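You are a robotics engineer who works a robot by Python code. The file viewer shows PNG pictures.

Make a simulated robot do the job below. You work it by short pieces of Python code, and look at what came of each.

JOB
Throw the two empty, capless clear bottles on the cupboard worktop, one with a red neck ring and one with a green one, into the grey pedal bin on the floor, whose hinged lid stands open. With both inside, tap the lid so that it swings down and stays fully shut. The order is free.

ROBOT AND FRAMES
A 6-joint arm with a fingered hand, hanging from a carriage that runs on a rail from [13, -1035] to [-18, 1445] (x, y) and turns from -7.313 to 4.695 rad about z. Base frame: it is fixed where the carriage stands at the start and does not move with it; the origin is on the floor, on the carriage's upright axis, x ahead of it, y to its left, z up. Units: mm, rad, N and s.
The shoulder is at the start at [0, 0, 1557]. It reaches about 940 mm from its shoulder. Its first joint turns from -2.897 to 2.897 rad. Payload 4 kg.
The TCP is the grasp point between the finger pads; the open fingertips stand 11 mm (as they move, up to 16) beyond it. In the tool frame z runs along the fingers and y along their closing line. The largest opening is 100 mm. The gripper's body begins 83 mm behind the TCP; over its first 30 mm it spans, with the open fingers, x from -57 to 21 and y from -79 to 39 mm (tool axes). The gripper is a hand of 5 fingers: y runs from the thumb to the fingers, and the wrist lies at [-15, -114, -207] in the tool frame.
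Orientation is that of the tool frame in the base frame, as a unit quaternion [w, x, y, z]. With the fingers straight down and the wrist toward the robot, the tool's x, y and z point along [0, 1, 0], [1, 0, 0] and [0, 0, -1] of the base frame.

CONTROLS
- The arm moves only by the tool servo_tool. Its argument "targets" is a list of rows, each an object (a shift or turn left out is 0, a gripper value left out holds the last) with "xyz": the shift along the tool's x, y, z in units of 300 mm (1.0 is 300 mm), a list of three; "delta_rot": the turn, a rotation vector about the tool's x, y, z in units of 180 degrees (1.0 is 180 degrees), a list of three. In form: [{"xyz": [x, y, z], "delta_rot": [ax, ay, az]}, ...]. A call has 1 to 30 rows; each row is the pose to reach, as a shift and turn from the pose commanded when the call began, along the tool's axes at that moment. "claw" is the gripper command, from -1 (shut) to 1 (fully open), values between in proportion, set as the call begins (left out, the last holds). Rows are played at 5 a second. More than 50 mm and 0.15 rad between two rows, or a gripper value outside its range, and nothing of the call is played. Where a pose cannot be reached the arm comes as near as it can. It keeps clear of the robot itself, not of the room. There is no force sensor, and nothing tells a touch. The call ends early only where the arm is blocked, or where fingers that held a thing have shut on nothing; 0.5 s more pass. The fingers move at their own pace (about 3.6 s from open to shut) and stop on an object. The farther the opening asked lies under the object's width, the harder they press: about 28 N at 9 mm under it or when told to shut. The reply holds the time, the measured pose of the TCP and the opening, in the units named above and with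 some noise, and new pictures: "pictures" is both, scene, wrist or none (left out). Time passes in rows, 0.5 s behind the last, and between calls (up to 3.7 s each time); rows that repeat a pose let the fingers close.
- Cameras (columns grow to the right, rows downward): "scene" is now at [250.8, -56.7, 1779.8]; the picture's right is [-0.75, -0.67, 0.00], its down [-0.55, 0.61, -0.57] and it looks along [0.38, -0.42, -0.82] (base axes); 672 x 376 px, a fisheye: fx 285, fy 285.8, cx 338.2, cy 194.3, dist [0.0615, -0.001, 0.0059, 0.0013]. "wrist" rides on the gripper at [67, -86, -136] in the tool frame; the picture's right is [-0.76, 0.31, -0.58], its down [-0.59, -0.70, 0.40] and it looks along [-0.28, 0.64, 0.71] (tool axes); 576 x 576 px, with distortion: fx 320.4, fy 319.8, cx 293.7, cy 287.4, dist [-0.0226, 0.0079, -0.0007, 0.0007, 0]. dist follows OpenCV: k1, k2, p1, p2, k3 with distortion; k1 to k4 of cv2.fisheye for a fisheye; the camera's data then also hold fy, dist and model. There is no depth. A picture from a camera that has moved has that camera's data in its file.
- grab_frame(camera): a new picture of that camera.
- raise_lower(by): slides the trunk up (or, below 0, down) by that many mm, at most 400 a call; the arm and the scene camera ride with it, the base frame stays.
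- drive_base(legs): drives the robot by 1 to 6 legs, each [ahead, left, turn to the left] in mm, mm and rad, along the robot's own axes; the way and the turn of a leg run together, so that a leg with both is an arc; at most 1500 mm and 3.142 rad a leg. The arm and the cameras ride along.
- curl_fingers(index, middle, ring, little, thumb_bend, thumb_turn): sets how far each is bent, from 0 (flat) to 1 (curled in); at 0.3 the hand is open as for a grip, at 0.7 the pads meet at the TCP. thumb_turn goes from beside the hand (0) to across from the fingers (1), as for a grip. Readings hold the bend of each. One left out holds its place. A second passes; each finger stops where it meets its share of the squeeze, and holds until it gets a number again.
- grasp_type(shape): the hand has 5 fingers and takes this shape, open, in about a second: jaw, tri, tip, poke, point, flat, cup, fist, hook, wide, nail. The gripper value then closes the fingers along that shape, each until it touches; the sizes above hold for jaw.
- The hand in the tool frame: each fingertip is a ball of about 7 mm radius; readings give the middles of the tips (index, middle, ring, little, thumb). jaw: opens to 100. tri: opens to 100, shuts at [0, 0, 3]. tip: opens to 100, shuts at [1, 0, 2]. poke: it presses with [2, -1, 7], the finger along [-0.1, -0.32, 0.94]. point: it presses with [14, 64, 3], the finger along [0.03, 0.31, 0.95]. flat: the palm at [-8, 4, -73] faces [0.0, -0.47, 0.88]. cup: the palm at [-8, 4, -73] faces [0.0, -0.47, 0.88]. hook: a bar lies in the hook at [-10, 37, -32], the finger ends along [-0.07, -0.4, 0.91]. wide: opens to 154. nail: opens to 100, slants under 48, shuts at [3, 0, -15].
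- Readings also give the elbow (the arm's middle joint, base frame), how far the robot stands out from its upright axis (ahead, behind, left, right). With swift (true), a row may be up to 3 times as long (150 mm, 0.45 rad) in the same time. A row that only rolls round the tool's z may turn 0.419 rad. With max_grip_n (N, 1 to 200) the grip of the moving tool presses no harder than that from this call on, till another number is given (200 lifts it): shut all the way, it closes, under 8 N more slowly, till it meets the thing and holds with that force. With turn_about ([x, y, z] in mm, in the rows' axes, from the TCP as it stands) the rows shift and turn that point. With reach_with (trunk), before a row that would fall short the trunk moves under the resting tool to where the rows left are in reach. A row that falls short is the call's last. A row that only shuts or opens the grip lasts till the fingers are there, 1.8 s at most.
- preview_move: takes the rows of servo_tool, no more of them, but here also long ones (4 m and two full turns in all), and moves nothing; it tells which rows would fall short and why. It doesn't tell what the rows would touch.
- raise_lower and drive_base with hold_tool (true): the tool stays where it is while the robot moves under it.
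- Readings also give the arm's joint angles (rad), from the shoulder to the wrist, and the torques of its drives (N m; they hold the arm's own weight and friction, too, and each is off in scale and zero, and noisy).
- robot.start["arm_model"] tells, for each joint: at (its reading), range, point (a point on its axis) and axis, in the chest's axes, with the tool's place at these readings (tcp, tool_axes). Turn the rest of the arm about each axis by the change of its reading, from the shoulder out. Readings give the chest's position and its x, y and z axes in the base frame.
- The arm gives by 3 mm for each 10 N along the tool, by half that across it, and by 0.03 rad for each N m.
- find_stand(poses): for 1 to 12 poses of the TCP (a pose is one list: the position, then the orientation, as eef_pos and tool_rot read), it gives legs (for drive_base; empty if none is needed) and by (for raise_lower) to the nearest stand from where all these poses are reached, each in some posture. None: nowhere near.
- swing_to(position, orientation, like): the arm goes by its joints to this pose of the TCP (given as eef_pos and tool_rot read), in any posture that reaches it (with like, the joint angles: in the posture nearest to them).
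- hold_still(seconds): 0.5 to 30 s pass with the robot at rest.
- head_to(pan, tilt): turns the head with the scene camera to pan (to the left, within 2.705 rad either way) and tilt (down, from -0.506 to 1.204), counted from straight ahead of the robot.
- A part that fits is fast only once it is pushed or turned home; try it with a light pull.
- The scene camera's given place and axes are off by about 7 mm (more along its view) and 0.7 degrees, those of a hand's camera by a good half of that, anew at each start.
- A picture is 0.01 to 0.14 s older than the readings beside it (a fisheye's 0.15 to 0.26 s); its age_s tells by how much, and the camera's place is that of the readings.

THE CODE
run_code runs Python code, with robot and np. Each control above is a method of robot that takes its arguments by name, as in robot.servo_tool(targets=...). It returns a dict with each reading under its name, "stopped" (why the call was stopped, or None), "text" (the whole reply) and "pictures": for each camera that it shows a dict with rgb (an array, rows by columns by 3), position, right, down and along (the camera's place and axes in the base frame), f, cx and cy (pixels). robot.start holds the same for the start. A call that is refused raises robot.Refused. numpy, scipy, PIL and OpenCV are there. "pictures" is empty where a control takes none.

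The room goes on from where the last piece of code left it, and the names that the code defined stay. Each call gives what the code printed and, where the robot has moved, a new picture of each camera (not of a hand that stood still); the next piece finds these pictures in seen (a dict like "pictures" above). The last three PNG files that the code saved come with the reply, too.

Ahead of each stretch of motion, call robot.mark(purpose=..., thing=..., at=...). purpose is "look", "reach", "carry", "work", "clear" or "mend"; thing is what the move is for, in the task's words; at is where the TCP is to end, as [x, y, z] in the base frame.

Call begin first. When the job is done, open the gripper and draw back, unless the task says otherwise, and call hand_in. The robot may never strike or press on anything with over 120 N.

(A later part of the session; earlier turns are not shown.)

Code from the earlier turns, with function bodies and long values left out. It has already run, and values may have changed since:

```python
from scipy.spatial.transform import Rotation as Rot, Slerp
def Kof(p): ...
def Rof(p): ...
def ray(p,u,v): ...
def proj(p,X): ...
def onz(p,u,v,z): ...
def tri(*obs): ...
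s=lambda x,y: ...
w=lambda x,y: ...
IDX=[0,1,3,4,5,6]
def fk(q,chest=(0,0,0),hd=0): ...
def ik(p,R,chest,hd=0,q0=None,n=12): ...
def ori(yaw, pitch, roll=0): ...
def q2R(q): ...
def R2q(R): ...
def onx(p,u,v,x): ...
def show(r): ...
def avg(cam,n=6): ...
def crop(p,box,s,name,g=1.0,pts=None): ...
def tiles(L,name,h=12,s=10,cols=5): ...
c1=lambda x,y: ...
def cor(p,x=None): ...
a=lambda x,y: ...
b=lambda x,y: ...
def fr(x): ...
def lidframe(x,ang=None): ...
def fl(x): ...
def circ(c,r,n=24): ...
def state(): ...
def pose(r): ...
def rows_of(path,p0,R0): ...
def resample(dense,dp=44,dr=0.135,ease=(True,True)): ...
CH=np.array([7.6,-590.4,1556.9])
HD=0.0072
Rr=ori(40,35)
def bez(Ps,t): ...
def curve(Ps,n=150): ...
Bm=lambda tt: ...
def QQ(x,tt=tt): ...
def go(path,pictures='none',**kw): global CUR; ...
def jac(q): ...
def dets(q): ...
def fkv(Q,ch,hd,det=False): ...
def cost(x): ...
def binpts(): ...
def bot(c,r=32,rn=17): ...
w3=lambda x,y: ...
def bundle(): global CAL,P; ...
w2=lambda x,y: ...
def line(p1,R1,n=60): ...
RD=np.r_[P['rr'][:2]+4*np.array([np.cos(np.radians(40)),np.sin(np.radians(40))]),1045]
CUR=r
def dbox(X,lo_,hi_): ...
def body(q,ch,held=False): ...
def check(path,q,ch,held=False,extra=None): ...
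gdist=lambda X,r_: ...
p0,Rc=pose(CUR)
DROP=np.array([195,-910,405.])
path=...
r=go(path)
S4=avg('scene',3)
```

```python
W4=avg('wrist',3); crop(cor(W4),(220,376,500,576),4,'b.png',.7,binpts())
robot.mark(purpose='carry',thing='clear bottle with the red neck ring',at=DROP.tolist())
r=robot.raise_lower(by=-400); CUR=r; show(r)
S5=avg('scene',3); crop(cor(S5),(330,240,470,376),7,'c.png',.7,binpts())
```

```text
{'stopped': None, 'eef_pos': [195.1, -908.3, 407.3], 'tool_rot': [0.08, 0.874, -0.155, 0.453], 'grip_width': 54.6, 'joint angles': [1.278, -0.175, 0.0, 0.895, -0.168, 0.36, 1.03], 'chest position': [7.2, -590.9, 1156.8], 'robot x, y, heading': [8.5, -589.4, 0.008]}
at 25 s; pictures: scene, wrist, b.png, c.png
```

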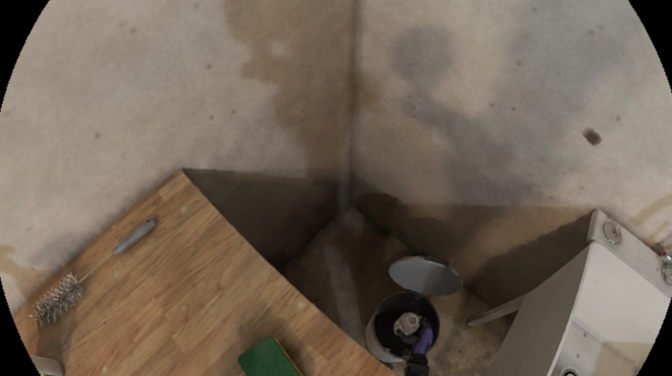

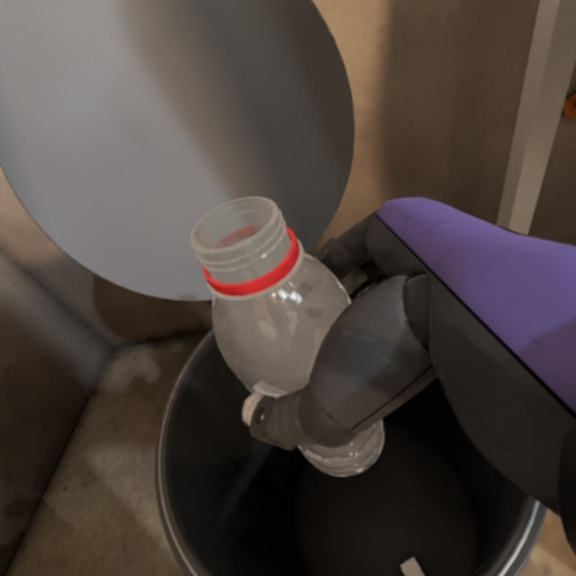

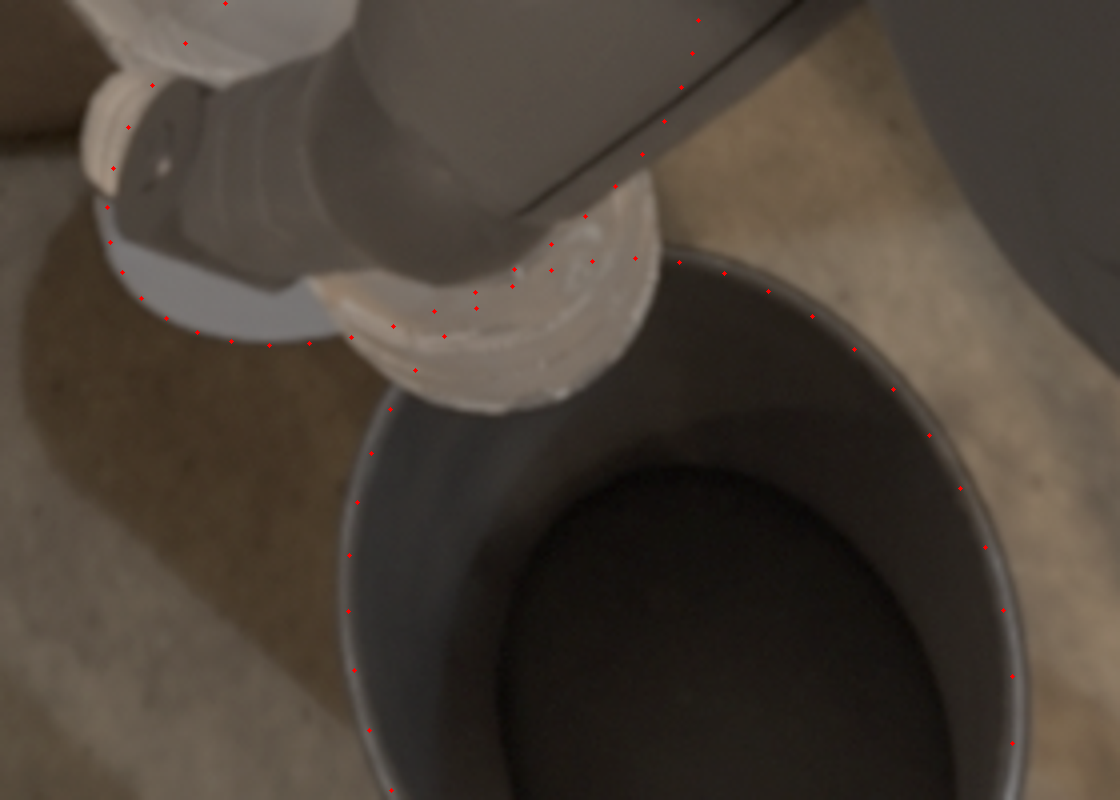

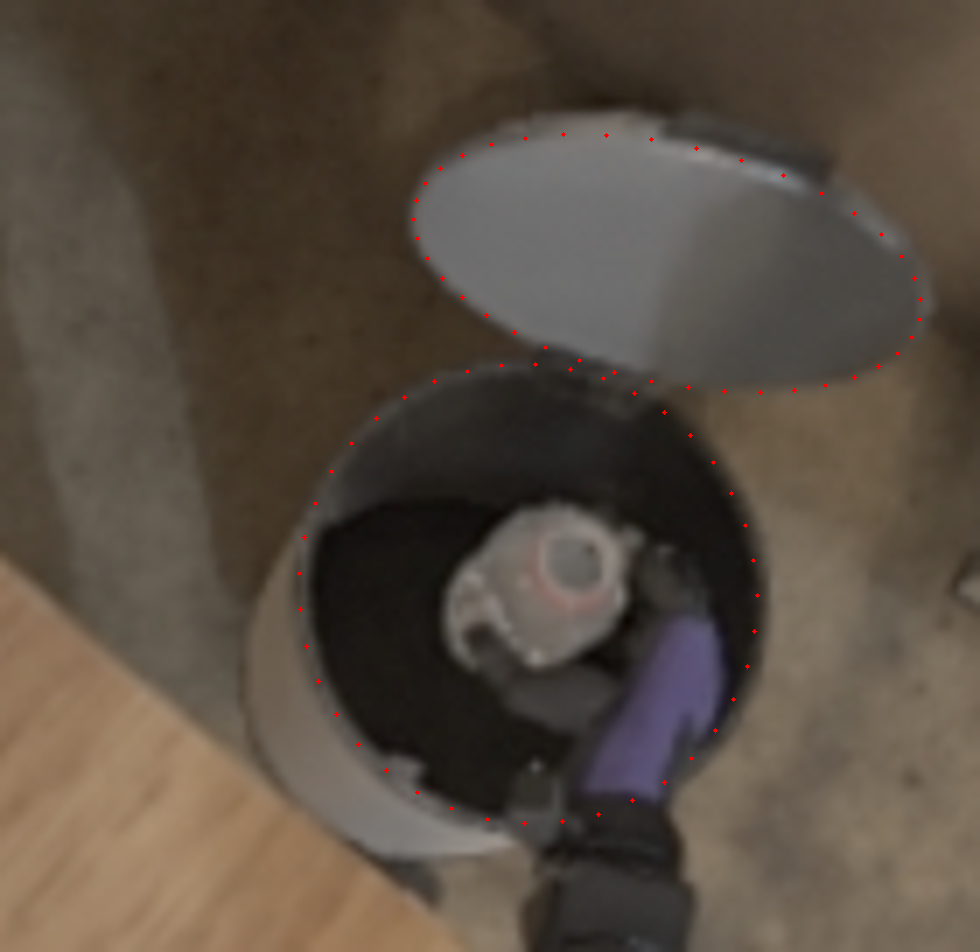

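```python
robot.mark(purpose='clear',thing='clear bottle with the red neck ring',at=DROP.tolist())
r=robot.servo_tool(targets=[{}],claw=1); CUR=r; show(r)
S6=avg('scene',4); W6=avg('wrist',4); crop(cor(S6),(330,240,470,376),7,'c.png',.7); crop(cor(W6),(0,0,576,576),2,'b.png',.7,binpts())
```

```text
{'stopped': None, 'eef_pos': [195.2, -908.5, 407.0], 'tool_rot': [0.08, 0.874, -0.155, 0.453], 'grip_width': 97.2, 'joint angles': [1.278, -0.173, 0.0, 0.894, -0.168, 0.36, 1.03], 'chest position': [7.2, -590.9, 1156.8], 'robot x, y, heading': [8.5, -589.4, 0.008]}
at 27 s; pictures: scene, wrist, c.png, b.png
```

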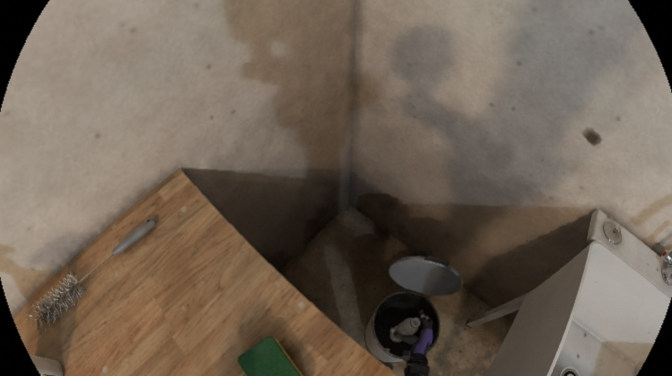

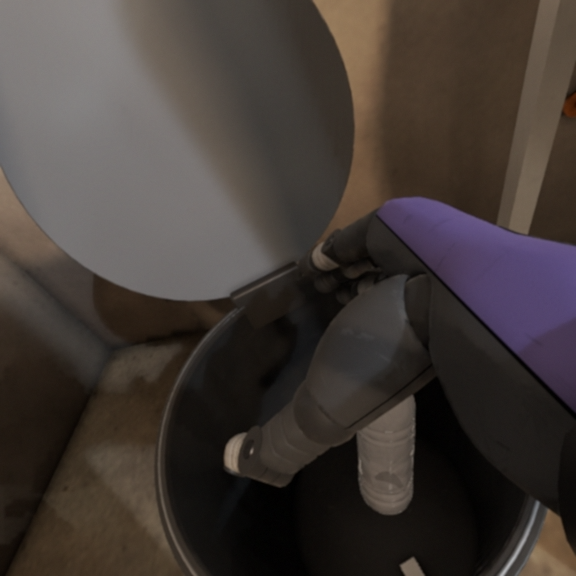

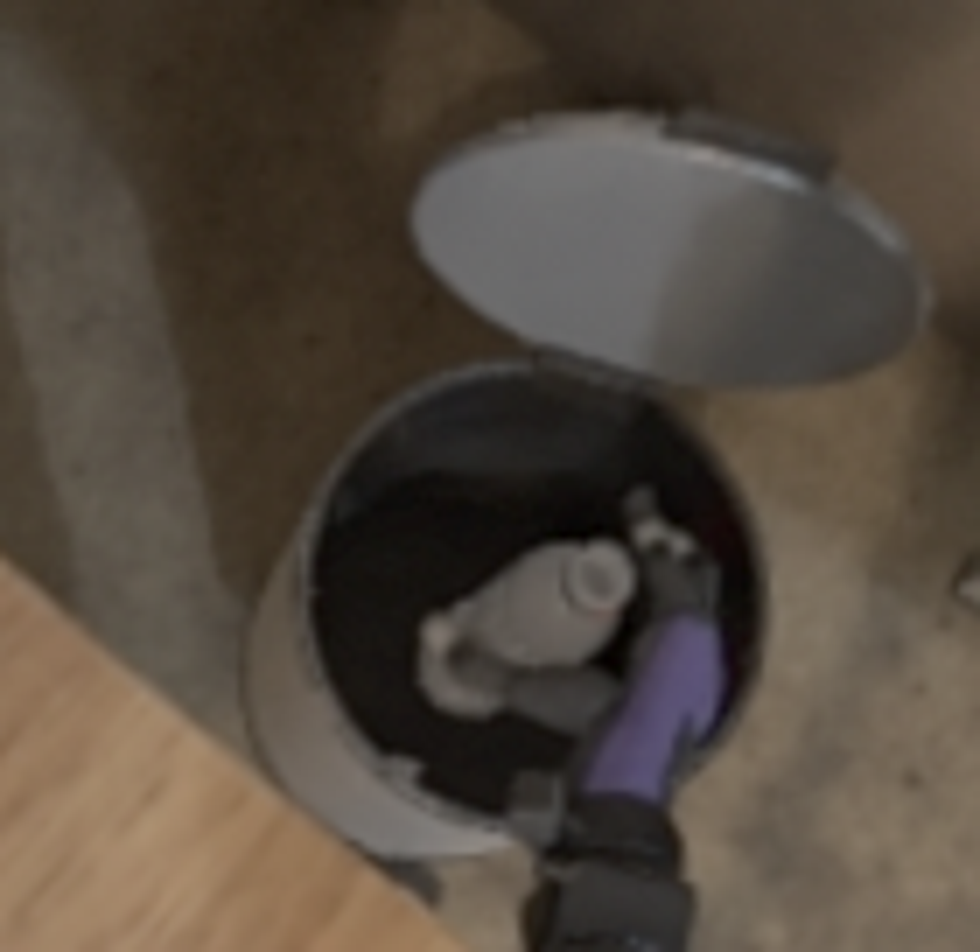

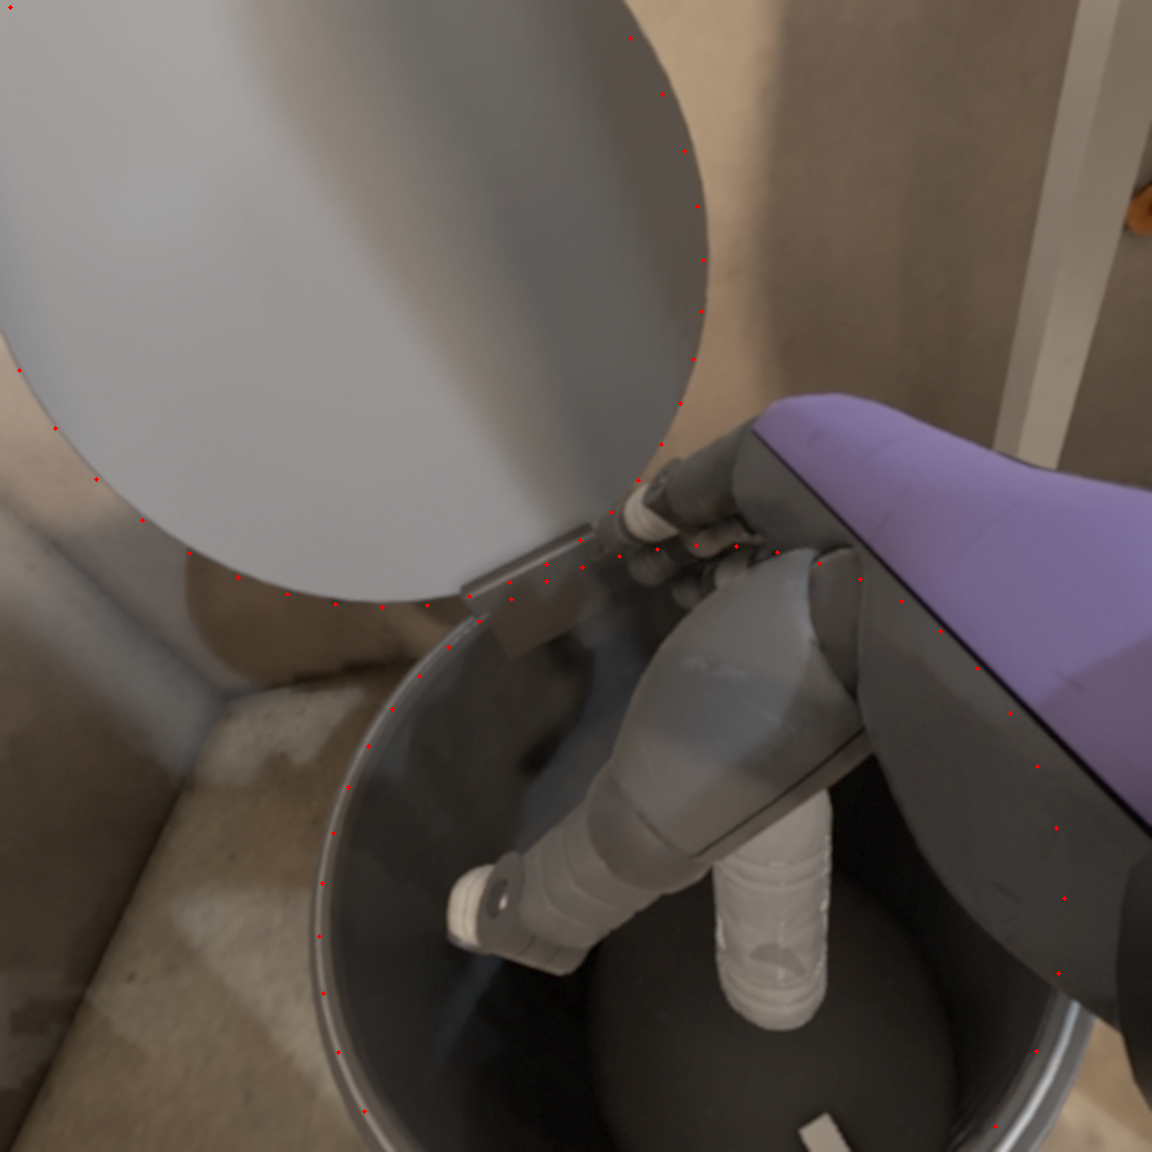

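```python
Gc=np.array([287,-399,1045.])
for yw in (70,80,90,100,110):
    Rg=ori(yw,35); f=np.array([np.cos(np.radians(yw)),np.sin(np.radians(yw)),0])
    for d in (0,100):
        q,e=ik(Gc+4*f-d*Rg[:,2],Rg,CH,HD,q0=[0.5,-.5,0,2.1,-1,-.5,1]); print(yw,d,q[IDX].round(2),round(e,1),dets(q),fk(q,CH,HD)[2][[3,4,5]].round().tolist())
for y in (-720,-780):
  for yw in (70,80,90):
    Rg=ori(yw,35); f=np.array([np.cos(np.radians(yw)),np.sin(np.radians(yw)),0]); ch=[9.5,y,1557]
    for d in (0,100):
        q,e=ik(Gc+4*f-d*Rg[:,2],Rg,ch,HD,q0=[-.8,-.5,0,2.1,0,-.5,1]); print(y,yw,d,q[IDX].round(2),round(e,1),dets(q),fk(q,ch,HD)[2][[3,4,5]].round().tolist())
```

```text
70 0 [-0.6  -0.63  2.06  0.12 -0.34  1.19] 0.0 (np.float64(-0.238), np.float64(0.091)) [[-146.0, -698.0, 1235.0], [52.0, -560.0, 1162.0], [120.0, -524.0, 1151.0]]
70 100 [-1.92 -0.98  2.27  1.32 -0.42  1.48] 0.0 (np.float64(0.16), np.float64(0.127)) [[108.0, -860.0, 1319.0], [28.0, -645.0, 1214.0], [92.0, -600.0, 1209.0]]
80 0 [ 0.08 -0.57  2.03 -0.69 -0.39  1.09] 0.0 (np.float64(-0.291), np.float64(0.135)) [[-162.0, -578.0, 1225.0], [81.0, -596.0, 1158.0], [144.0, -551.0, 1151.0]]
80 100 [-2.19 -1.15  2.22  1.31 -0.4   1.72] 0.0 (np.float64(0.359), np.float64(0.273)) [[197.0, -853.0, 1371.0], [79.0, -690.0, 1219.0], [130.0, -631.0, 1209.0]]
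90 0 [ 0.34 -0.46  1.96 -1.13 -0.45  1.11] 0.0 (np.float64(-0.4), np.float64(0.231)) [[-115.0, -548.0, 1207.0], [118.0, -629.0, 1154.0], [173.0, -573.0, 1151.0]]
90 100 [-2.27 -1.15  2.11  1.28 -0.32  1.8 ] 34.4 (np.float64(0.458), np.float64(0.313)) [[218.0, -836.0, 1372.0], [99.0, -697.0, 1198.0], [144.0, -635.0, 1185.0]]
100 0 [ 0.41 -0.32  1.88 -1.39 -0.47  1.16] 0.0 (np.float64(-0.532), np.float64(0.338)) [[-67.0, -559.0, 1193.0], [162.0, -656.0, 1152.0], [205.0, -590.0, 1151.0]]
100 100 [ 0.53 -0.29  2.01 -1.47 -0.49  1.28] 59.3 (np.float64(-0.542), np.float64(0.342)) [[-52.0, -556.0, 1190.0], [167.0, -682.0, 1191.0], [213.0, -618.0, 1192.0]]
110 0 [ 0.34 -0.22  1.78 -1.47 -0.48  1.15] 17.4 (np.float64(-0.646), np.float64(0.4)) [[-34.0, -576.0, 1186.0], [202.0, -658.0, 1147.0], [235.0, -587.0, 1147.0]]
110 100 [ 0.42 -0.18  1.89 -1.47 -0.48  1.23] 81.9 (np.float64(-0.683), np.float64(0.386)) [[-20.0, -578.0, 1185.0], [211.0, -680.0, 1181.0], [250.0, -612.0, 1182.0]]
-720 70 0 [-1.31 -0.33  1.88  0.83 -0.47  1.18] 0.0 (np.float64(-0.612), np.float64(0.247)) [[-11.0, -801.0, 1193.0], [51.0, -560.0, 1152.0], [120.0, -524.0, 1151.0]]
-720 70 100 [-1.43 -0.56  2.21  0.99 -0.52  1.1 ] 0.0 (np.float64(-0.261), np.float64(0.14)) [[-13.0, -883.0, 1222.0], [21.0, -634.0, 1205.0], [92.0, -601.0, 1209.0]]
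-720 80 0 [-1.02 -0.39  1.93  0.37 -0.45  1.19] 0.0 (np.float64(-0.571), np.float64(0.203)) [[-45.0, -811.0, 1199.0], [83.0, -598.0, 1154.0], [144.0, -551.0, 1151.0]]
-720 80 100 [-0.61 -0.6   2.22 -0.04 -0.53  1.17] 0.0 (np.float64(-0.248), np.float64(0.102)) [[-137.0, -823.0, 1230.0], [68.0, -679.0, 1205.0], [130.0, -631.0, 1209.0]]
-720 90 0 [-0.67 -0.39  1.93 -0.14 -0.44  1.17] 0.0 (np.float64(-0.582), np.float64(0.204)) [[-73.0, -787.0, 1199.0], [120.0, -630.0, 1154.0], [173.0, -573.0, 1151.0]]
-720 90 100 [-0.04 -0.48  2.17 -0.83 -0.56  1.27] 0.0 (np.float64(-0.351), np.float64(0.176)) [[-129.0, -726.0, 1211.0], [123.0, -715.0, 1203.0], [173.0, -655.0, 1209.0]]
-780 70 0 [-1.38 -0.17  1.75  0.91 -0.48  1.16] 0.0 (np.float64(-0.816), np.float64(0.313)) [[5.0, -805.0, 1185.0], [51.0, -559.0, 1151.0], [120.0, -524.0, 1151.0]]
-780 70 100 [-1.49 -0.38  2.12  1.11 -0.56  1.  ] 0.0 (np.float64(-0.444), np.float64(0.218)) [[2.0, -882.0, 1198.0], [20.0, -630.0, 1203.0], [92.0, -601.0, 1209.0]]
-780 80 0 [-1.18 -0.25  1.82  0.54 -0.48  1.17] 0.0 (np.float64(-0.762), np.float64(0.263)) [[-10.0, -830.0, 1188.0], [82.0, -598.0, 1151.0], [144.0, -551.0, 1151.0]]
-780 80 100 [-1.06 -0.47  2.16  0.44 -0.58  1.12] 0.0 (np.float64(-0.388), np.float64(0.154)) [[-55.0, -897.0, 1209.0], [67.0, -677.0, 1201.0], [130.0, -631.0, 1209.0]]
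-780 90 0 [-0.93 -0.27  1.84  0.11 -0.47  1.17] 0.0 (np.float64(-0.751), np.float64(0.247)) [[-28.0, -831.0, 1189.0], [120.0, -631.0, 1152.0], [173.0, -573.0, 1151.0]]
-780 90 100 [-0.53 -0.43  2.13 -0.31 -0.6   1.22] 0.0 (np.float64(-0.432), np.float64(0.169)) [[-95.0, -842.0, 1204.0], [122.0, -713.0, 1199.0], [173.0, -655.0, 1209.0]]
at 27 s; pictures: none, as the robot has not moved
```

```python
prof=[(z,33) for z in range(930,1066,10)]+[(1078,29),(1090,23),(1105,21),(1110,21)]
def gdist(X,r_):
    hand=slice(32,None)
    return min((np.linalg.norm(X[hand]-[287,-399,z],axis=1)-r_[hand]-rr).min() for z,rr in prof)
yw=85; f=np.array([np.cos(np.radians(yw)),np.sin(np.radians(yw)),0]); GG=Gc+4*f; preg=GG-50*f+[0,0,70]
p0=np.array([195.2,-908.5,807])
path=resample(curve([[*p0,-20,35],[195,-908,980,-20,35],[230,-930,1130,-15,35],[420,-720,1110,25,35],[365,-520,1115,65,35],[*preg,yw,35]]),44,.13)
q=check(path,CUR['joint angles'],CH,False,gdist)
pa2=resample(curve([[*preg,yw,35],[*GG,yw,35]]),25,.1); check(pa2,q,CH,False,gdist)
```

```text
0 [ 195. -909.  822.] [ 1.28 -0.22  1.   -0.17  0.3   1.04] e0 dq0.11 det-0.28 cup77 sink96 x363 w [  67. -740.  929.]
1 [ 196. -909.  853.] [ 1.28 -0.3   1.2  -0.16  0.18  1.06] e0 dq0.20 det-0.34 cup84 sink113 x363 w [  68. -741.  959.]
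2 [ 200. -908.  897.] [ 1.27 -0.38  1.43 -0.16  0.04  1.08] e0 dq0.23 det-0.40 cup103 sink144 x362 w [  69. -742. 1003.]
3 [ 209. -904.  940.] [ 1.25 -0.44  1.62 -0.18 -0.09  1.1 ] e0 dq0.19 det-0.43 cup127 sink179 x359 w [  73. -742. 1046.]
4 [ 222. -895.  981.] [ 1.24 -0.48  1.78 -0.21 -0.21  1.11] e0 dq0.16 det-0.42 cup148 sink216 x353 w [  78. -740. 1087.]
5 [ 240. -879. 1017.] [ 1.22 -0.52  1.92 -0.27 -0.31  1.12] e0 dq0.14 det-0.39 cup157 sink249 x345 w [  84. -735. 1123.]
6 [ 261. -855. 1047.] [ 1.2  -0.54  2.02 -0.37 -0.39  1.14] e0 dq0.11 det-0.35 cup160 sink274 x333 w [  91. -728. 1153.]
7 [ 282. -824. 1069.] [ 1.2  -0.56  2.1  -0.49 -0.45  1.16] e0 dq0.12 det-0.32 cup162 sink291 x315 w [  99. -718. 1175.]
8 [ 301. -790. 1084.] [ 1.19 -0.56  2.15 -0.62 -0.49  1.18] e0 dq0.13 det-0.29 cup164 sink303 x289 w [ 106. -709. 1191.]
9 [ 317. -755. 1095.] [ 1.18 -0.56  2.18 -0.75 -0.51  1.21] e0 dq0.13 det-0.28 cup169 sink311 x257 w [ 113. -700. 1201.]
10 [ 329. -720. 1102.] [ 1.15 -0.55  2.2  -0.87 -0.53  1.24] e0 dq0.12 det-0.27 cup176 sink317 x226 w [ 120. -692. 1208.]
11 [ 338. -684. 1107.] [ 1.12 -0.54  2.22 -0.98 -0.54  1.27] e0 dq0.11 det-0.28 cup168 sink322 x195 w [ 127. -684. 1213.]
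12 [ 344. -649. 1110.] [ 1.07 -0.52  2.22 -1.08 -0.54  1.3 ] e0 dq0.10 det-0.28 cup163 sink326 x165 w [ 134. -676. 1216.]
13 [ 346. -613. 1112.] [ 1.01 -0.5   2.22 -1.16 -0.54  1.33] e0 dq0.09 det-0.29 cup163 sink330 x136 w [ 141. -667. 1218.]
14 [ 344. -578. 1113.] [ 0.95 -0.49  2.22 -1.24 -0.54  1.35] e0 dq0.08 det-0.30 cup164 sink335 x107 w [ 148. -658. 1220.]
15 [ 338. -543. 1114.] [ 0.88 -0.47  2.22 -1.31 -0.53  1.37] e0 dq0.07 det-0.32 cup165 sink340 x79 w [ 154. -648. 1220.]
16 [ 327. -509. 1115.] [ 0.82 -0.45  2.22 -1.39 -0.52  1.39] e0 dq0.07 det-0.33 cup165 sink343 x54 w [ 158. -637. 1221.]
17 [ 309. -476. 1115.] [ 0.76 -0.45  2.22 -1.46 -0.51  1.4 ] e0 dq0.07 det-0.33 cup166 sink345 x38 w [ 159. -625. 1221.]
18 [ 293. -455. 1115.] [ 0.69 -0.46  2.22 -1.47 -0.51  1.38] e5 dq0.07 det-0.32 cup165 sink346 x31 w [ 157. -611. 1220.]
19 [ 283. -445. 1115.] [ 0.65 -0.47  2.23 -1.47 -0.51  1.37] e9 dq0.04 det-0.31 cup164 sink347 x33 w [ 155. -604. 1220.]
0 [ 283. -441. 1109.] [ 0.65 -0.47  2.21 -1.47 -0.5   1.35] e4 dq0.02 det-0.31 cup159 sink344 x32 w [ 155. -604. 1215.]
1 [ 284. -432. 1097.] [ 0.62 -0.48  2.17 -1.41 -0.5   1.3 ] e0 dq0.05 det-0.31 cup148 sink337 x27 w [ 155. -600. 1203.]
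2 [ 285. -420. 1080.] [ 0.51 -0.5   2.11 -1.26 -0.49  1.21] e0 dq0.15 det-0.32 cup131 sink328 x18 w [ 156. -587. 1186.]
3 [ 286. -408. 1063.] [ 0.39 -0.52  2.06 -1.11 -0.46  1.14] e0 dq0.15 det-0.32 cup114 sink319 x12 w [ 157. -575. 1169.]
4 [ 287. -399. 1051.] [ 0.3  -0.52  2.02 -1.   -0.44  1.1 ] e0 dq0.11 det-0.34 cup102 sink314 x11 w [ 158. -567. 1157.]
5 [ 287. -395. 1045.] [ 0.25 -0.52  2.   -0.95 -0.42  1.09] e0 dq0.05 det-0.34 cup96 sink312 x11 w [ 158. -562. 1151.]
at 27 s; pictures: none, as the robot has not moved
```

```python
yw=80; f=np.array([np.cos(np.radians(yw)),np.sin(np.radians(yw)),0]); GG=Gc+4*f; preg=np.array([295,-450,1112.])
robot.mark(purpose='reach',thing='clear bottle with the green neck ring',at=GG.tolist())
r=robot.raise_lower(by=400); CUR=r; show(r); CH=np.array(r['chest position'])
W7=avg('wrist',3); S7=avg('scene',4)
p0,Rc=pose(CUR)
path=resample(curve([[*p0,-20,35],[195,-908,980,-20,35],[230,-930,1130,-15,35],[420,-720,1110,22,35],[370,-520,1118,58,35],[*preg,75,35]]),44,.13)
q=check(path,CUR['joint angles'],CH,False,gdist)
pa2=resample(curve([[*preg,75,35],[284,-425,1082,79,35],[*GG,yw,35]]),25,.1); check(pa2,q,CH,False,gdist)
print(robot.preview_move(targets=rows_of(path+pa2,p0,Rc))['text'])
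crop(cor(S7),(340,276,440,376),8,'c.png',.7);crop(cor(W7),(280,400,500,576),4,'b.png',.7)
```

```text
{'stopped': None, 'eef_pos': [195.2, -908.4, 805.4], 'tool_rot': [0.08, 0.874, -0.155, 0.453], 'grip_width': 97.2, 'joint angles': [1.279, -0.171, 0.0, 0.89, -0.169, 0.361, 1.028], 'chest position': [7.5, -591.0, 1556.1], 'robot x, y, heading': [8.5, -589.4, 0.008]}
0 [ 195. -908.  821.] [ 1.28 -0.22  1.   -0.17  0.3   1.04] e0 dq0.11 det-0.27 cup77 sink95 x363 w [  67. -740.  927.]
1 [ 196. -909.  851.] [ 1.27 -0.29  1.2  -0.16  0.19  1.06] e0 dq0.20 det-0.34 cup83 sink112 x363 w [  68. -741.  958.]
2 [ 200. -908.  895.] [ 1.26 -0.38  1.42 -0.16  0.04  1.08] e0 dq0.23 det-0.40 cup102 sink142 x362 w [  69. -742. 1001.]
3 [ 208. -904.  938.] [ 1.25 -0.44  1.62 -0.17 -0.09  1.1 ] e0 dq0.19 det-0.42 cup126 sink178 x359 w [  73. -742. 1044.]
4 [ 221. -896.  979.] [ 1.22 -0.48  1.78 -0.19 -0.2   1.11] e0 dq0.16 det-0.42 cup146 sink214 x353 w [  79. -739. 1085.]
5 [ 239. -880. 1015.] [ 1.19 -0.52  1.92 -0.23 -0.3   1.13] e0 dq0.14 det-0.39 cup157 sink248 x345 w [  86. -734. 1122.]
6 [ 260. -856. 1045.] [ 1.15 -0.55  2.02 -0.29 -0.38  1.14] e0 dq0.11 det-0.35 cup160 sink275 x332 w [  94. -725. 1152.]
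7 [ 282. -826. 1068.] [ 1.11 -0.57  2.1  -0.36 -0.44  1.16] e0 dq0.08 det-0.31 cup162 sink294 x314 w [ 102. -714. 1174.]
8 [ 302. -791. 1084.] [ 1.06 -0.58  2.16 -0.45 -0.48  1.18] e0 dq0.09 det-0.28 cup164 sink307 x290 w [ 110. -702. 1191.]
9 [ 319. -753. 1096.] [ 1.02 -0.59  2.2  -0.55 -0.51  1.2 ] e0 dq0.09 det-0.26 cup170 sink317 x255 w [ 117. -690. 1202.]
10 [ 333. -715. 1103.] [ 0.97 -0.59  2.23 -0.64 -0.53  1.21] e0 dq0.09 det-0.24 cup177 sink324 x221 w [ 125. -678. 1210.]
11 [ 343. -676. 1108.] [ 0.92 -0.59  2.24 -0.72 -0.54  1.23] e0 dq0.09 det-0.24 cup167 sink330 x187 w [ 132. -666. 1215.]
12 [ 349. -637. 1111.] [ 0.86 -0.58  2.25 -0.8  -0.55  1.25] e0 dq0.08 det-0.24 cup163 sink334 x154 w [ 138. -655. 1218.]
13 [ 350. -598. 1113.] [ 0.8  -0.57  2.25 -0.88 -0.55  1.27] e0 dq0.08 det-0.24 cup164 sink338 x120 w [ 144. -643. 1220.]
14 [ 347. -559. 1114.] [ 0.73 -0.56  2.25 -0.95 -0.55  1.28] e0 dq0.07 det-0.25 cup165 sink341 x87 w [ 148. -631. 1220.]
15 [ 338. -521. 1114.] [ 0.67 -0.56  2.25 -1.03 -0.54  1.29] e0 dq0.07 det-0.25 cup165 sink344 x56 w [ 150. -618. 1221.]
16 [ 322. -485. 1114.] [ 0.63 -0.56  2.25 -1.11 -0.54  1.3 ] e0 dq0.08 det-0.24 cup164 sink346 x31 w [ 148. -605. 1220.]
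17 [ 305. -461. 1113.] [ 0.61 -0.57  2.26 -1.18 -0.52  1.3 ] e0 dq0.07 det-0.23 cup164 sink346 x23 w [ 143. -596. 1219.]
18 [ 295. -450. 1112.] [ 0.62 -0.57  2.26 -1.23 -0.52  1.29] e0 dq0.05 det-0.22 cup163 sink345 x25 w [ 139. -592. 1218.]
0 [ 293. -445. 1106.] [ 0.59 -0.58  2.24 -1.2  -0.51  1.27] e0 dq0.03 det-0.23 cup157 sink341 x23 w [ 138. -590. 1213.]
1 [ 290. -436. 1095.] [ 0.52 -0.58  2.2  -1.14 -0.5   1.22] e0 dq0.07 det-0.23 cup146 sink334 x18 w [ 139. -584. 1202.]
2 [ 288. -423. 1079.] [ 0.4  -0.59  2.15 -1.01 -0.47  1.16] e0 dq0.13 det-0.24 cup130 sink325 x14 w [ 140. -574. 1185.]
3 [ 287. -409. 1062.] [ 0.25 -0.59  2.09 -0.86 -0.43  1.12] e0 dq0.15 det-0.26 cup113 sink319 x12 w [ 142. -563. 1169.]
4 [ 287. -400. 1051.] [ 0.13 -0.58  2.05 -0.74 -0.4   1.1 ] e0 dq0.11 det-0.28 cup102 sink315 x12 w [ 143. -555. 1157.]
5 [ 288. -395. 1045.] [ 0.07 -0.57  2.03 -0.69 -0.39  1.09] e0 dq0.06 det-0.29 cup96 sink313 x11 w [ 144. -551. 1151.]
every row is in reach
fingertips at the last pose, as now bent (base frame): [[342.0, -400.0, 1051.0], [342.0, -408.0, 1035.0], [340.0, -419.0, 1024.0], [332.0, -445.0, 1023.0], [229.0, -383.0, 1044.0]]
at 32 s; pictures: scene, wrist, c.png, b.png
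```

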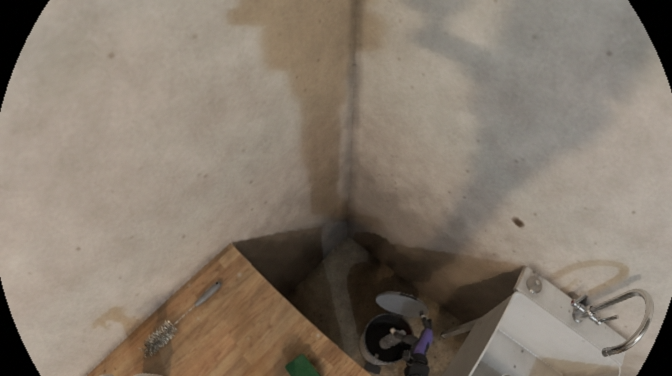

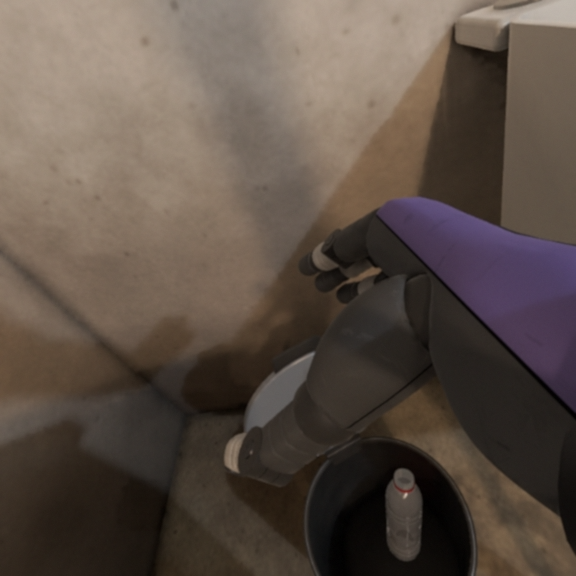

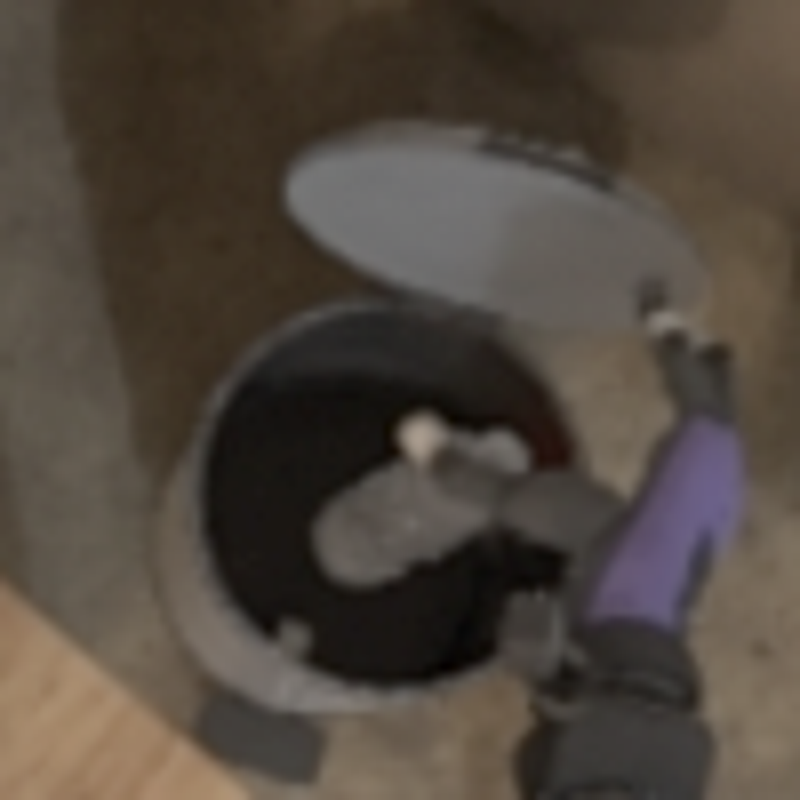

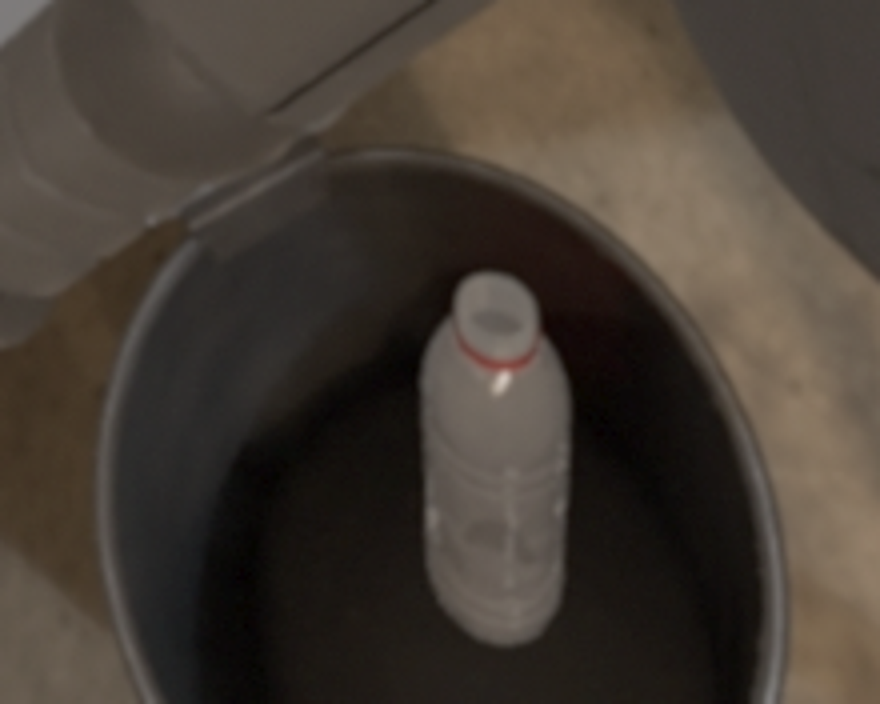

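```python
robot.mark(purpose='reach',thing='clear bottle with the green neck ring',at=GG.tolist())
r=go(path,claw=1)
W8=avg('wrist',3); crop(cor(W8),(100,200,420,560),3,'a.png',1,bot(P['gr'],33,18))
print('red in bin: top',tri((cor(W7),280+496/4-.5,400+305/4-.5),(cor(S6),330+603/7-.5,240+573/7-.5)),'base',onz(cor(W7),280+497/4,400+590/4,25),onz(cor(S7),340+358/8,276+540/8,25))
```

```text
{'stopped': None, 'eef_pos': [292.1, -448.9, 1113.0], 'tool_rot': [-0.277, 0.706, 0.54, 0.365], 'grip_width': 97.2, 'joint angles': [0.602, -0.585, 0.0, 2.269, -1.21, -0.522, 1.285], 'chest position': [7.6, -590.9, 1556.0], 'robot x, y, heading': [8.5, -589.4, 0.008]}
red in bin: top (array([  138.576, -1060.148,    -8.854]), [12.4, 12.4]) base [ 175.35  -924.941   25.   ] [ 170.262 -931.503   25.   ]
at 36 s; pictures: scene, wrist, a.png
```

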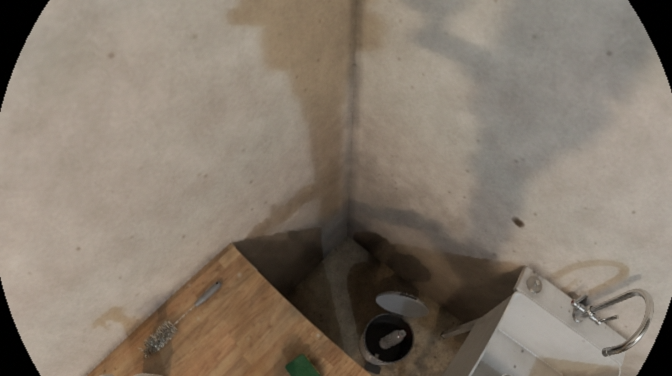

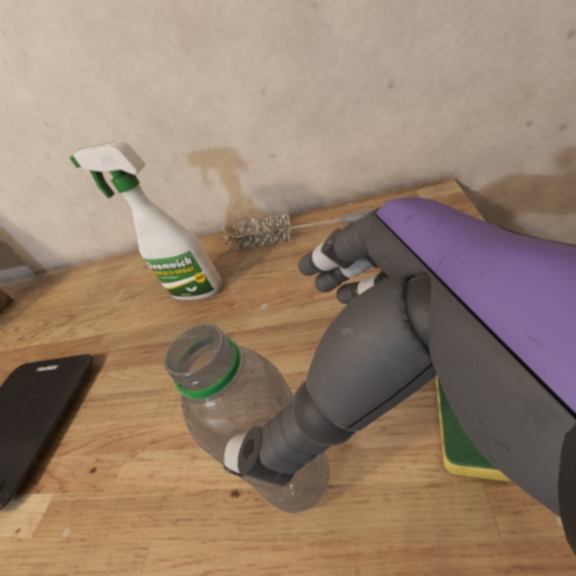

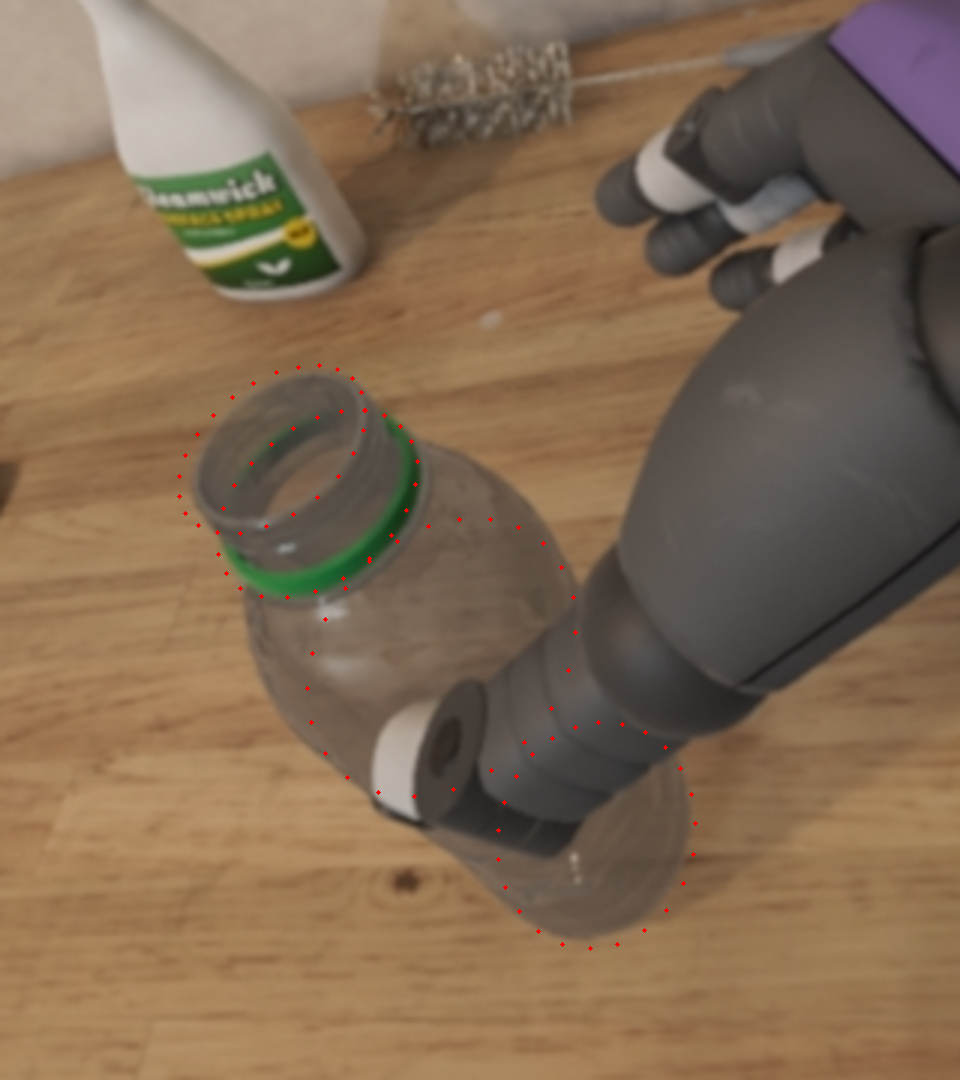

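```python
p0,Rc=pose(CUR)
pa2=resample(curve([[*p0,75,35],[284,-425,1082,79,35],[*GG,80,35]]),25,.1)
robot.mark(purpose='reach',thing='clear bottle with the green neck ring',at=GG.tolist())
r=go(pa2)
r=robot.servo_tool(targets=[{}],claw=-0.05,max_grip_n=10); CUR=r; show(r); print(r['fingertips'])
S9=avg('scene',6); crop(cor(S9),(340,276,440,376),8,'c.png',.7)
```

```text
{'stopped': None, 'eef_pos': [287.8, -395.1, 1043.8], 'tool_rot': [-0.3, 0.677, 0.57, 0.356], 'grip_width': 97.2, 'joint angles': [0.099, -0.569, 0.0, 2.018, -0.716, -0.38, 1.091], 'chest position': [7.5, -591.0, 1556.0], 'robot x, y, heading': [8.5, -589.4, 0.008]}
{'stopped': None, 'eef_pos': [287.8, -395.2, 1044.1], 'tool_rot': [-0.3, 0.677, 0.57, 0.356], 'grip_width': 57.5, 'joint angles': [0.099, -0.569, 0.0, 2.019, -0.716, -0.382, 1.091], 'chest position': [7.5, -590.9, 1556.0], 'robot x, y, heading': [8.5, -589.4, 0.008]}
[[5.6, 35.5, 3.6], [-11.0, 34.6, 3.9], [-27.5, 34.4, 0.1], [-42.7, 30.9, -11.8], [1.3, -39.9, 3.6]]
at 39 s; pictures: scene, wrist, c.png
```

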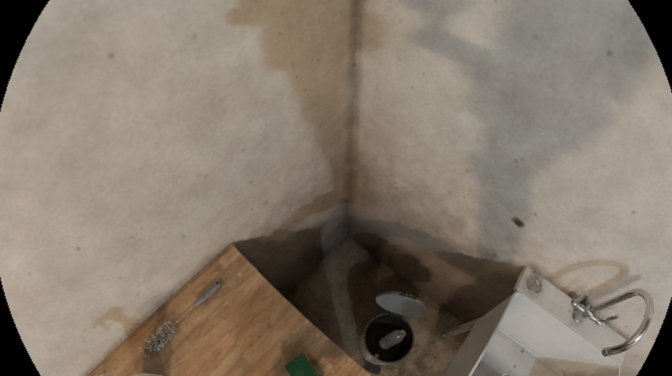

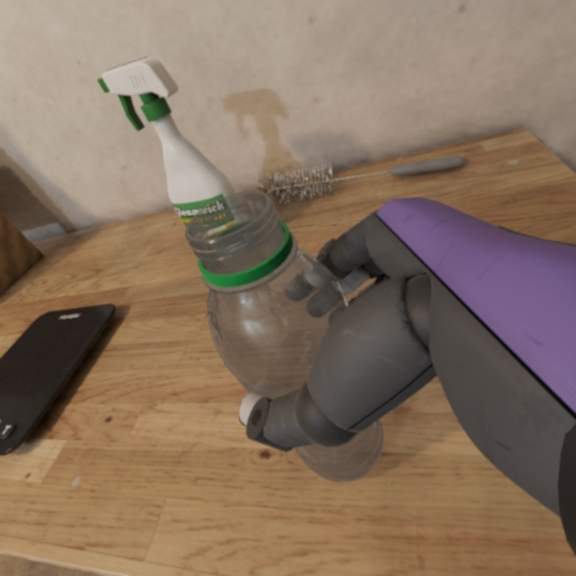

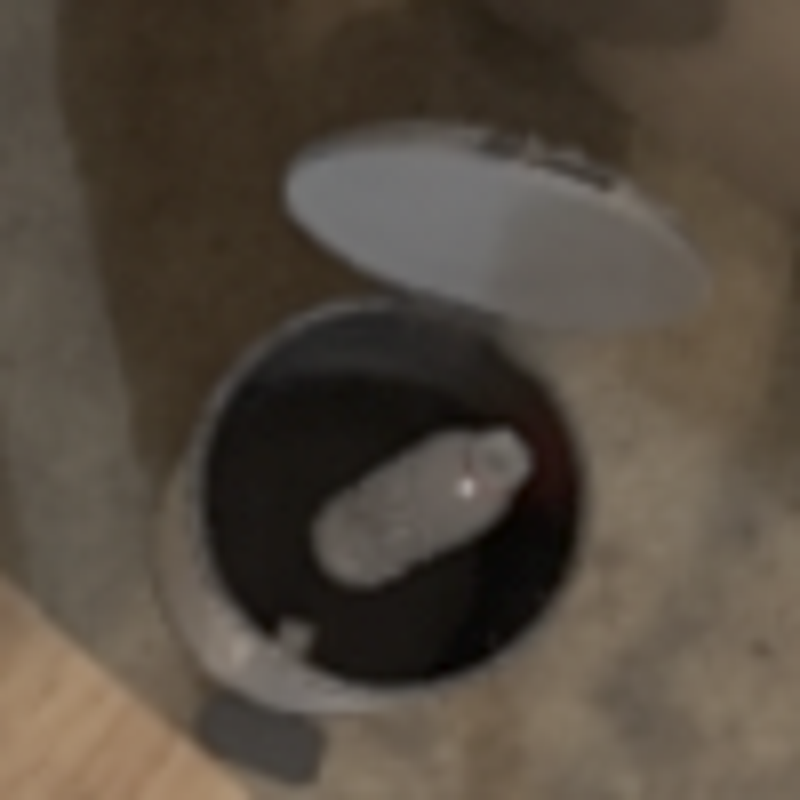

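```python
sdist=lambda X,r_:(dbox(X,[277,-610,900],[380,-532,942])-r_).min()
p0,Rc=pose(CUR); DROP2=np.array([244,-893,405.])
path=resample(curve([[*p0,80,35],[288,-398,1165,76,35],[400,-540,1115,52,35],[400,-740,1100,20,35],[260,-910,1130,-4,35],[*DROP2[:2],970,-6,35],[*DROP2[:2],DROP2[2]+400,-6,35]]),42,.12)
q=check(path,CUR['joint angles'],CH,True,sdist)
print(robot.preview_move(targets=rows_of(path,p0,Rc))['text'])
```

```text
0 [ 289. -396. 1058.] [ 0.07 -0.58  2.08 -0.68 -0.42  1.12] e0 dq0.06 det-0.28 cup7 sink322 x102 w [ 143. -550. 1165.]
1 [ 295. -406. 1084.] [ 0.1  -0.6   2.17 -0.69 -0.47  1.17] e0 dq0.09 det-0.25 cup33 sink335 x97 w [ 143. -554. 1190.]
2 [ 310. -435. 1106.] [ 0.22 -0.61  2.24 -0.74 -0.53  1.22] e0 dq0.12 det-0.22 cup55 sink347 x79 w [ 145. -567. 1212.]
3 [ 325. -472. 1115.] [ 0.36 -0.61  2.27 -0.78 -0.55  1.25] e0 dq0.14 det-0.21 cup64 sink352 x57 w [ 146. -584. 1222.]
4 [ 337. -511. 1118.] [ 0.5  -0.6   2.28 -0.81 -0.55  1.26] e0 dq0.14 det-0.21 cup67 sink351 x40 w [ 145. -601. 1225.]
5 [ 344. -551. 1118.] [ 0.63 -0.6   2.28 -0.82 -0.55  1.26] e0 dq0.13 det-0.21 cup67 sink347 x37 w [ 144. -618. 1224.]
6 [ 348. -591. 1116.] [ 0.74 -0.59  2.27 -0.82 -0.55  1.26] e0 dq0.11 det-0.22 cup65 sink341 x35 w [ 141. -635. 1222.]
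7 [ 348. -631. 1112.] [ 0.85 -0.59  2.25 -0.8  -0.54  1.25] e0 dq0.10 det-0.23 cup61 sink335 x34 w [ 137. -652. 1218.]
8 [ 345. -671. 1107.] [ 0.94 -0.58  2.23 -0.77 -0.54  1.24] e0 dq0.09 det-0.25 cup56 sink328 x51 w [ 133. -668. 1213.]
9 [ 338. -711. 1099.] [ 1.01 -0.56  2.2  -0.73 -0.53  1.22] e0 dq0.08 det-0.27 cup51 sink319 x79 w [ 128. -684. 1206.]
10 [ 329. -749. 1090.] [ 1.08 -0.55  2.16 -0.68 -0.51  1.2 ] e0 dq0.07 det-0.30 cup61 sink309 x111 w [ 123. -700. 1196.]
11 [ 316. -785. 1076.] [ 1.14 -0.53  2.11 -0.63 -0.49  1.18] e0 dq0.06 det-0.34 cup80 sink296 x143 w [ 116. -716. 1183.]
12 [ 302. -818. 1058.] [ 1.2  -0.5   2.04 -0.58 -0.45  1.15] e0 dq0.07 det-0.39 cup103 sink280 x174 w [ 109. -730. 1165.]
13 [ 286. -847. 1034.] [ 1.25 -0.48  1.95 -0.53 -0.39  1.12] e0 dq0.09 det-0.44 cup126 sink259 x188 w [ 102. -743. 1140.]
14 [ 272. -868. 1003.] [ 1.29 -0.45  1.83 -0.49 -0.31  1.07] e0 dq0.12 det-0.49 cup140 sink234 x197 w [  94. -753. 1110.]
15 [ 260. -882.  967.] [ 1.32 -0.41  1.69 -0.46 -0.22  1.03] e0 dq0.14 det-0.52 cup134 sink205 x204 w [  88. -758. 1073.]
16 [ 252. -890.  928.] [ 1.34 -0.36  1.52 -0.45 -0.11  0.98] e0 dq0.17 det-0.52 cup118 sink174 x207 w [  84. -761. 1034.]
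17 [ 247. -893.  888.] [ 1.36 -0.3   1.33 -0.45  0.    0.92] e0 dq0.19 det-0.49 cup98 sink143 x198 w [  81. -762.  994.]
18 [ 245. -893.  848.] [ 1.37 -0.21  1.1  -0.46  0.14  0.85] e0 dq0.23 det-0.41 cup82 sink116 x188 w [  79. -761.  954.]
19 [ 244. -893.  819.] [ 1.37 -0.13  0.89 -0.47  0.25  0.79] e0 dq0.21 det-0.32 cup76 sink99 x185 w [  79. -761.  925.]
20 [ 244. -893.  805.] [ 1.38 -0.07  0.75 -0.49  0.32  0.75] e0 dq0.14 det-0.25 cup75 sink91 x185 w [  79. -761.  911.]
every row is in reach
fingertips at the last pose, as now bent (base frame): [[249.0, -928.0, 810.0], [240.0, -927.0, 796.0], [227.0, -925.0, 785.0], [209.0, -920.0, 779.0], [253.0, -854.0, 806.0]]
at 39 s; pictures: scene, wrist
```

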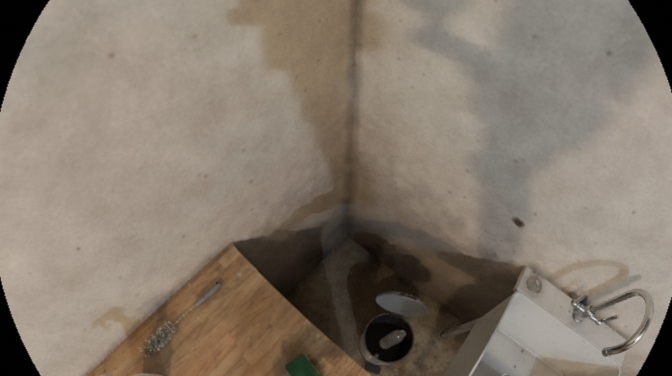

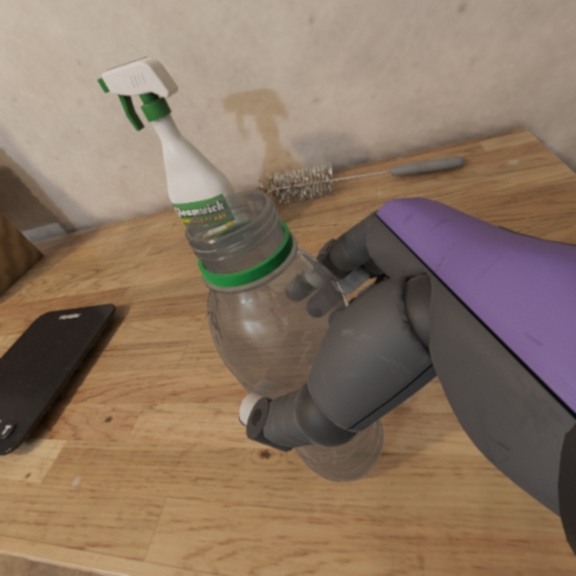

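```python
robot.mark(purpose='carry',thing='clear bottle with the green neck ring',at=DROP2.tolist())
r=go(path); p,R=pose(CUR)
W10=avg('wrist',3); crop(cor(W10),(220,376,500,576),4,'b.png',.7,np.vstack([binpts(),circ([p[0]-4,p[1],340],33),circ([p[0]-4,p[1],p[2]-128],31)]))
```

```text
{'stopped': None, 'eef_pos': [246.0, -891.3, 806.7], 'tool_rot': [0.025, 0.886, -0.045, 0.462], 'grip_width': 55.1, 'joint angles': [1.356, -0.082, 0.0, 0.77, -0.466, 0.319, 0.77], 'chest position': [7.5, -590.9, 1556.1], 'robot x, y, heading': [8.5, -589.4, 0.008]}
at 44 s; pictures: scene, wrist, b.png
```

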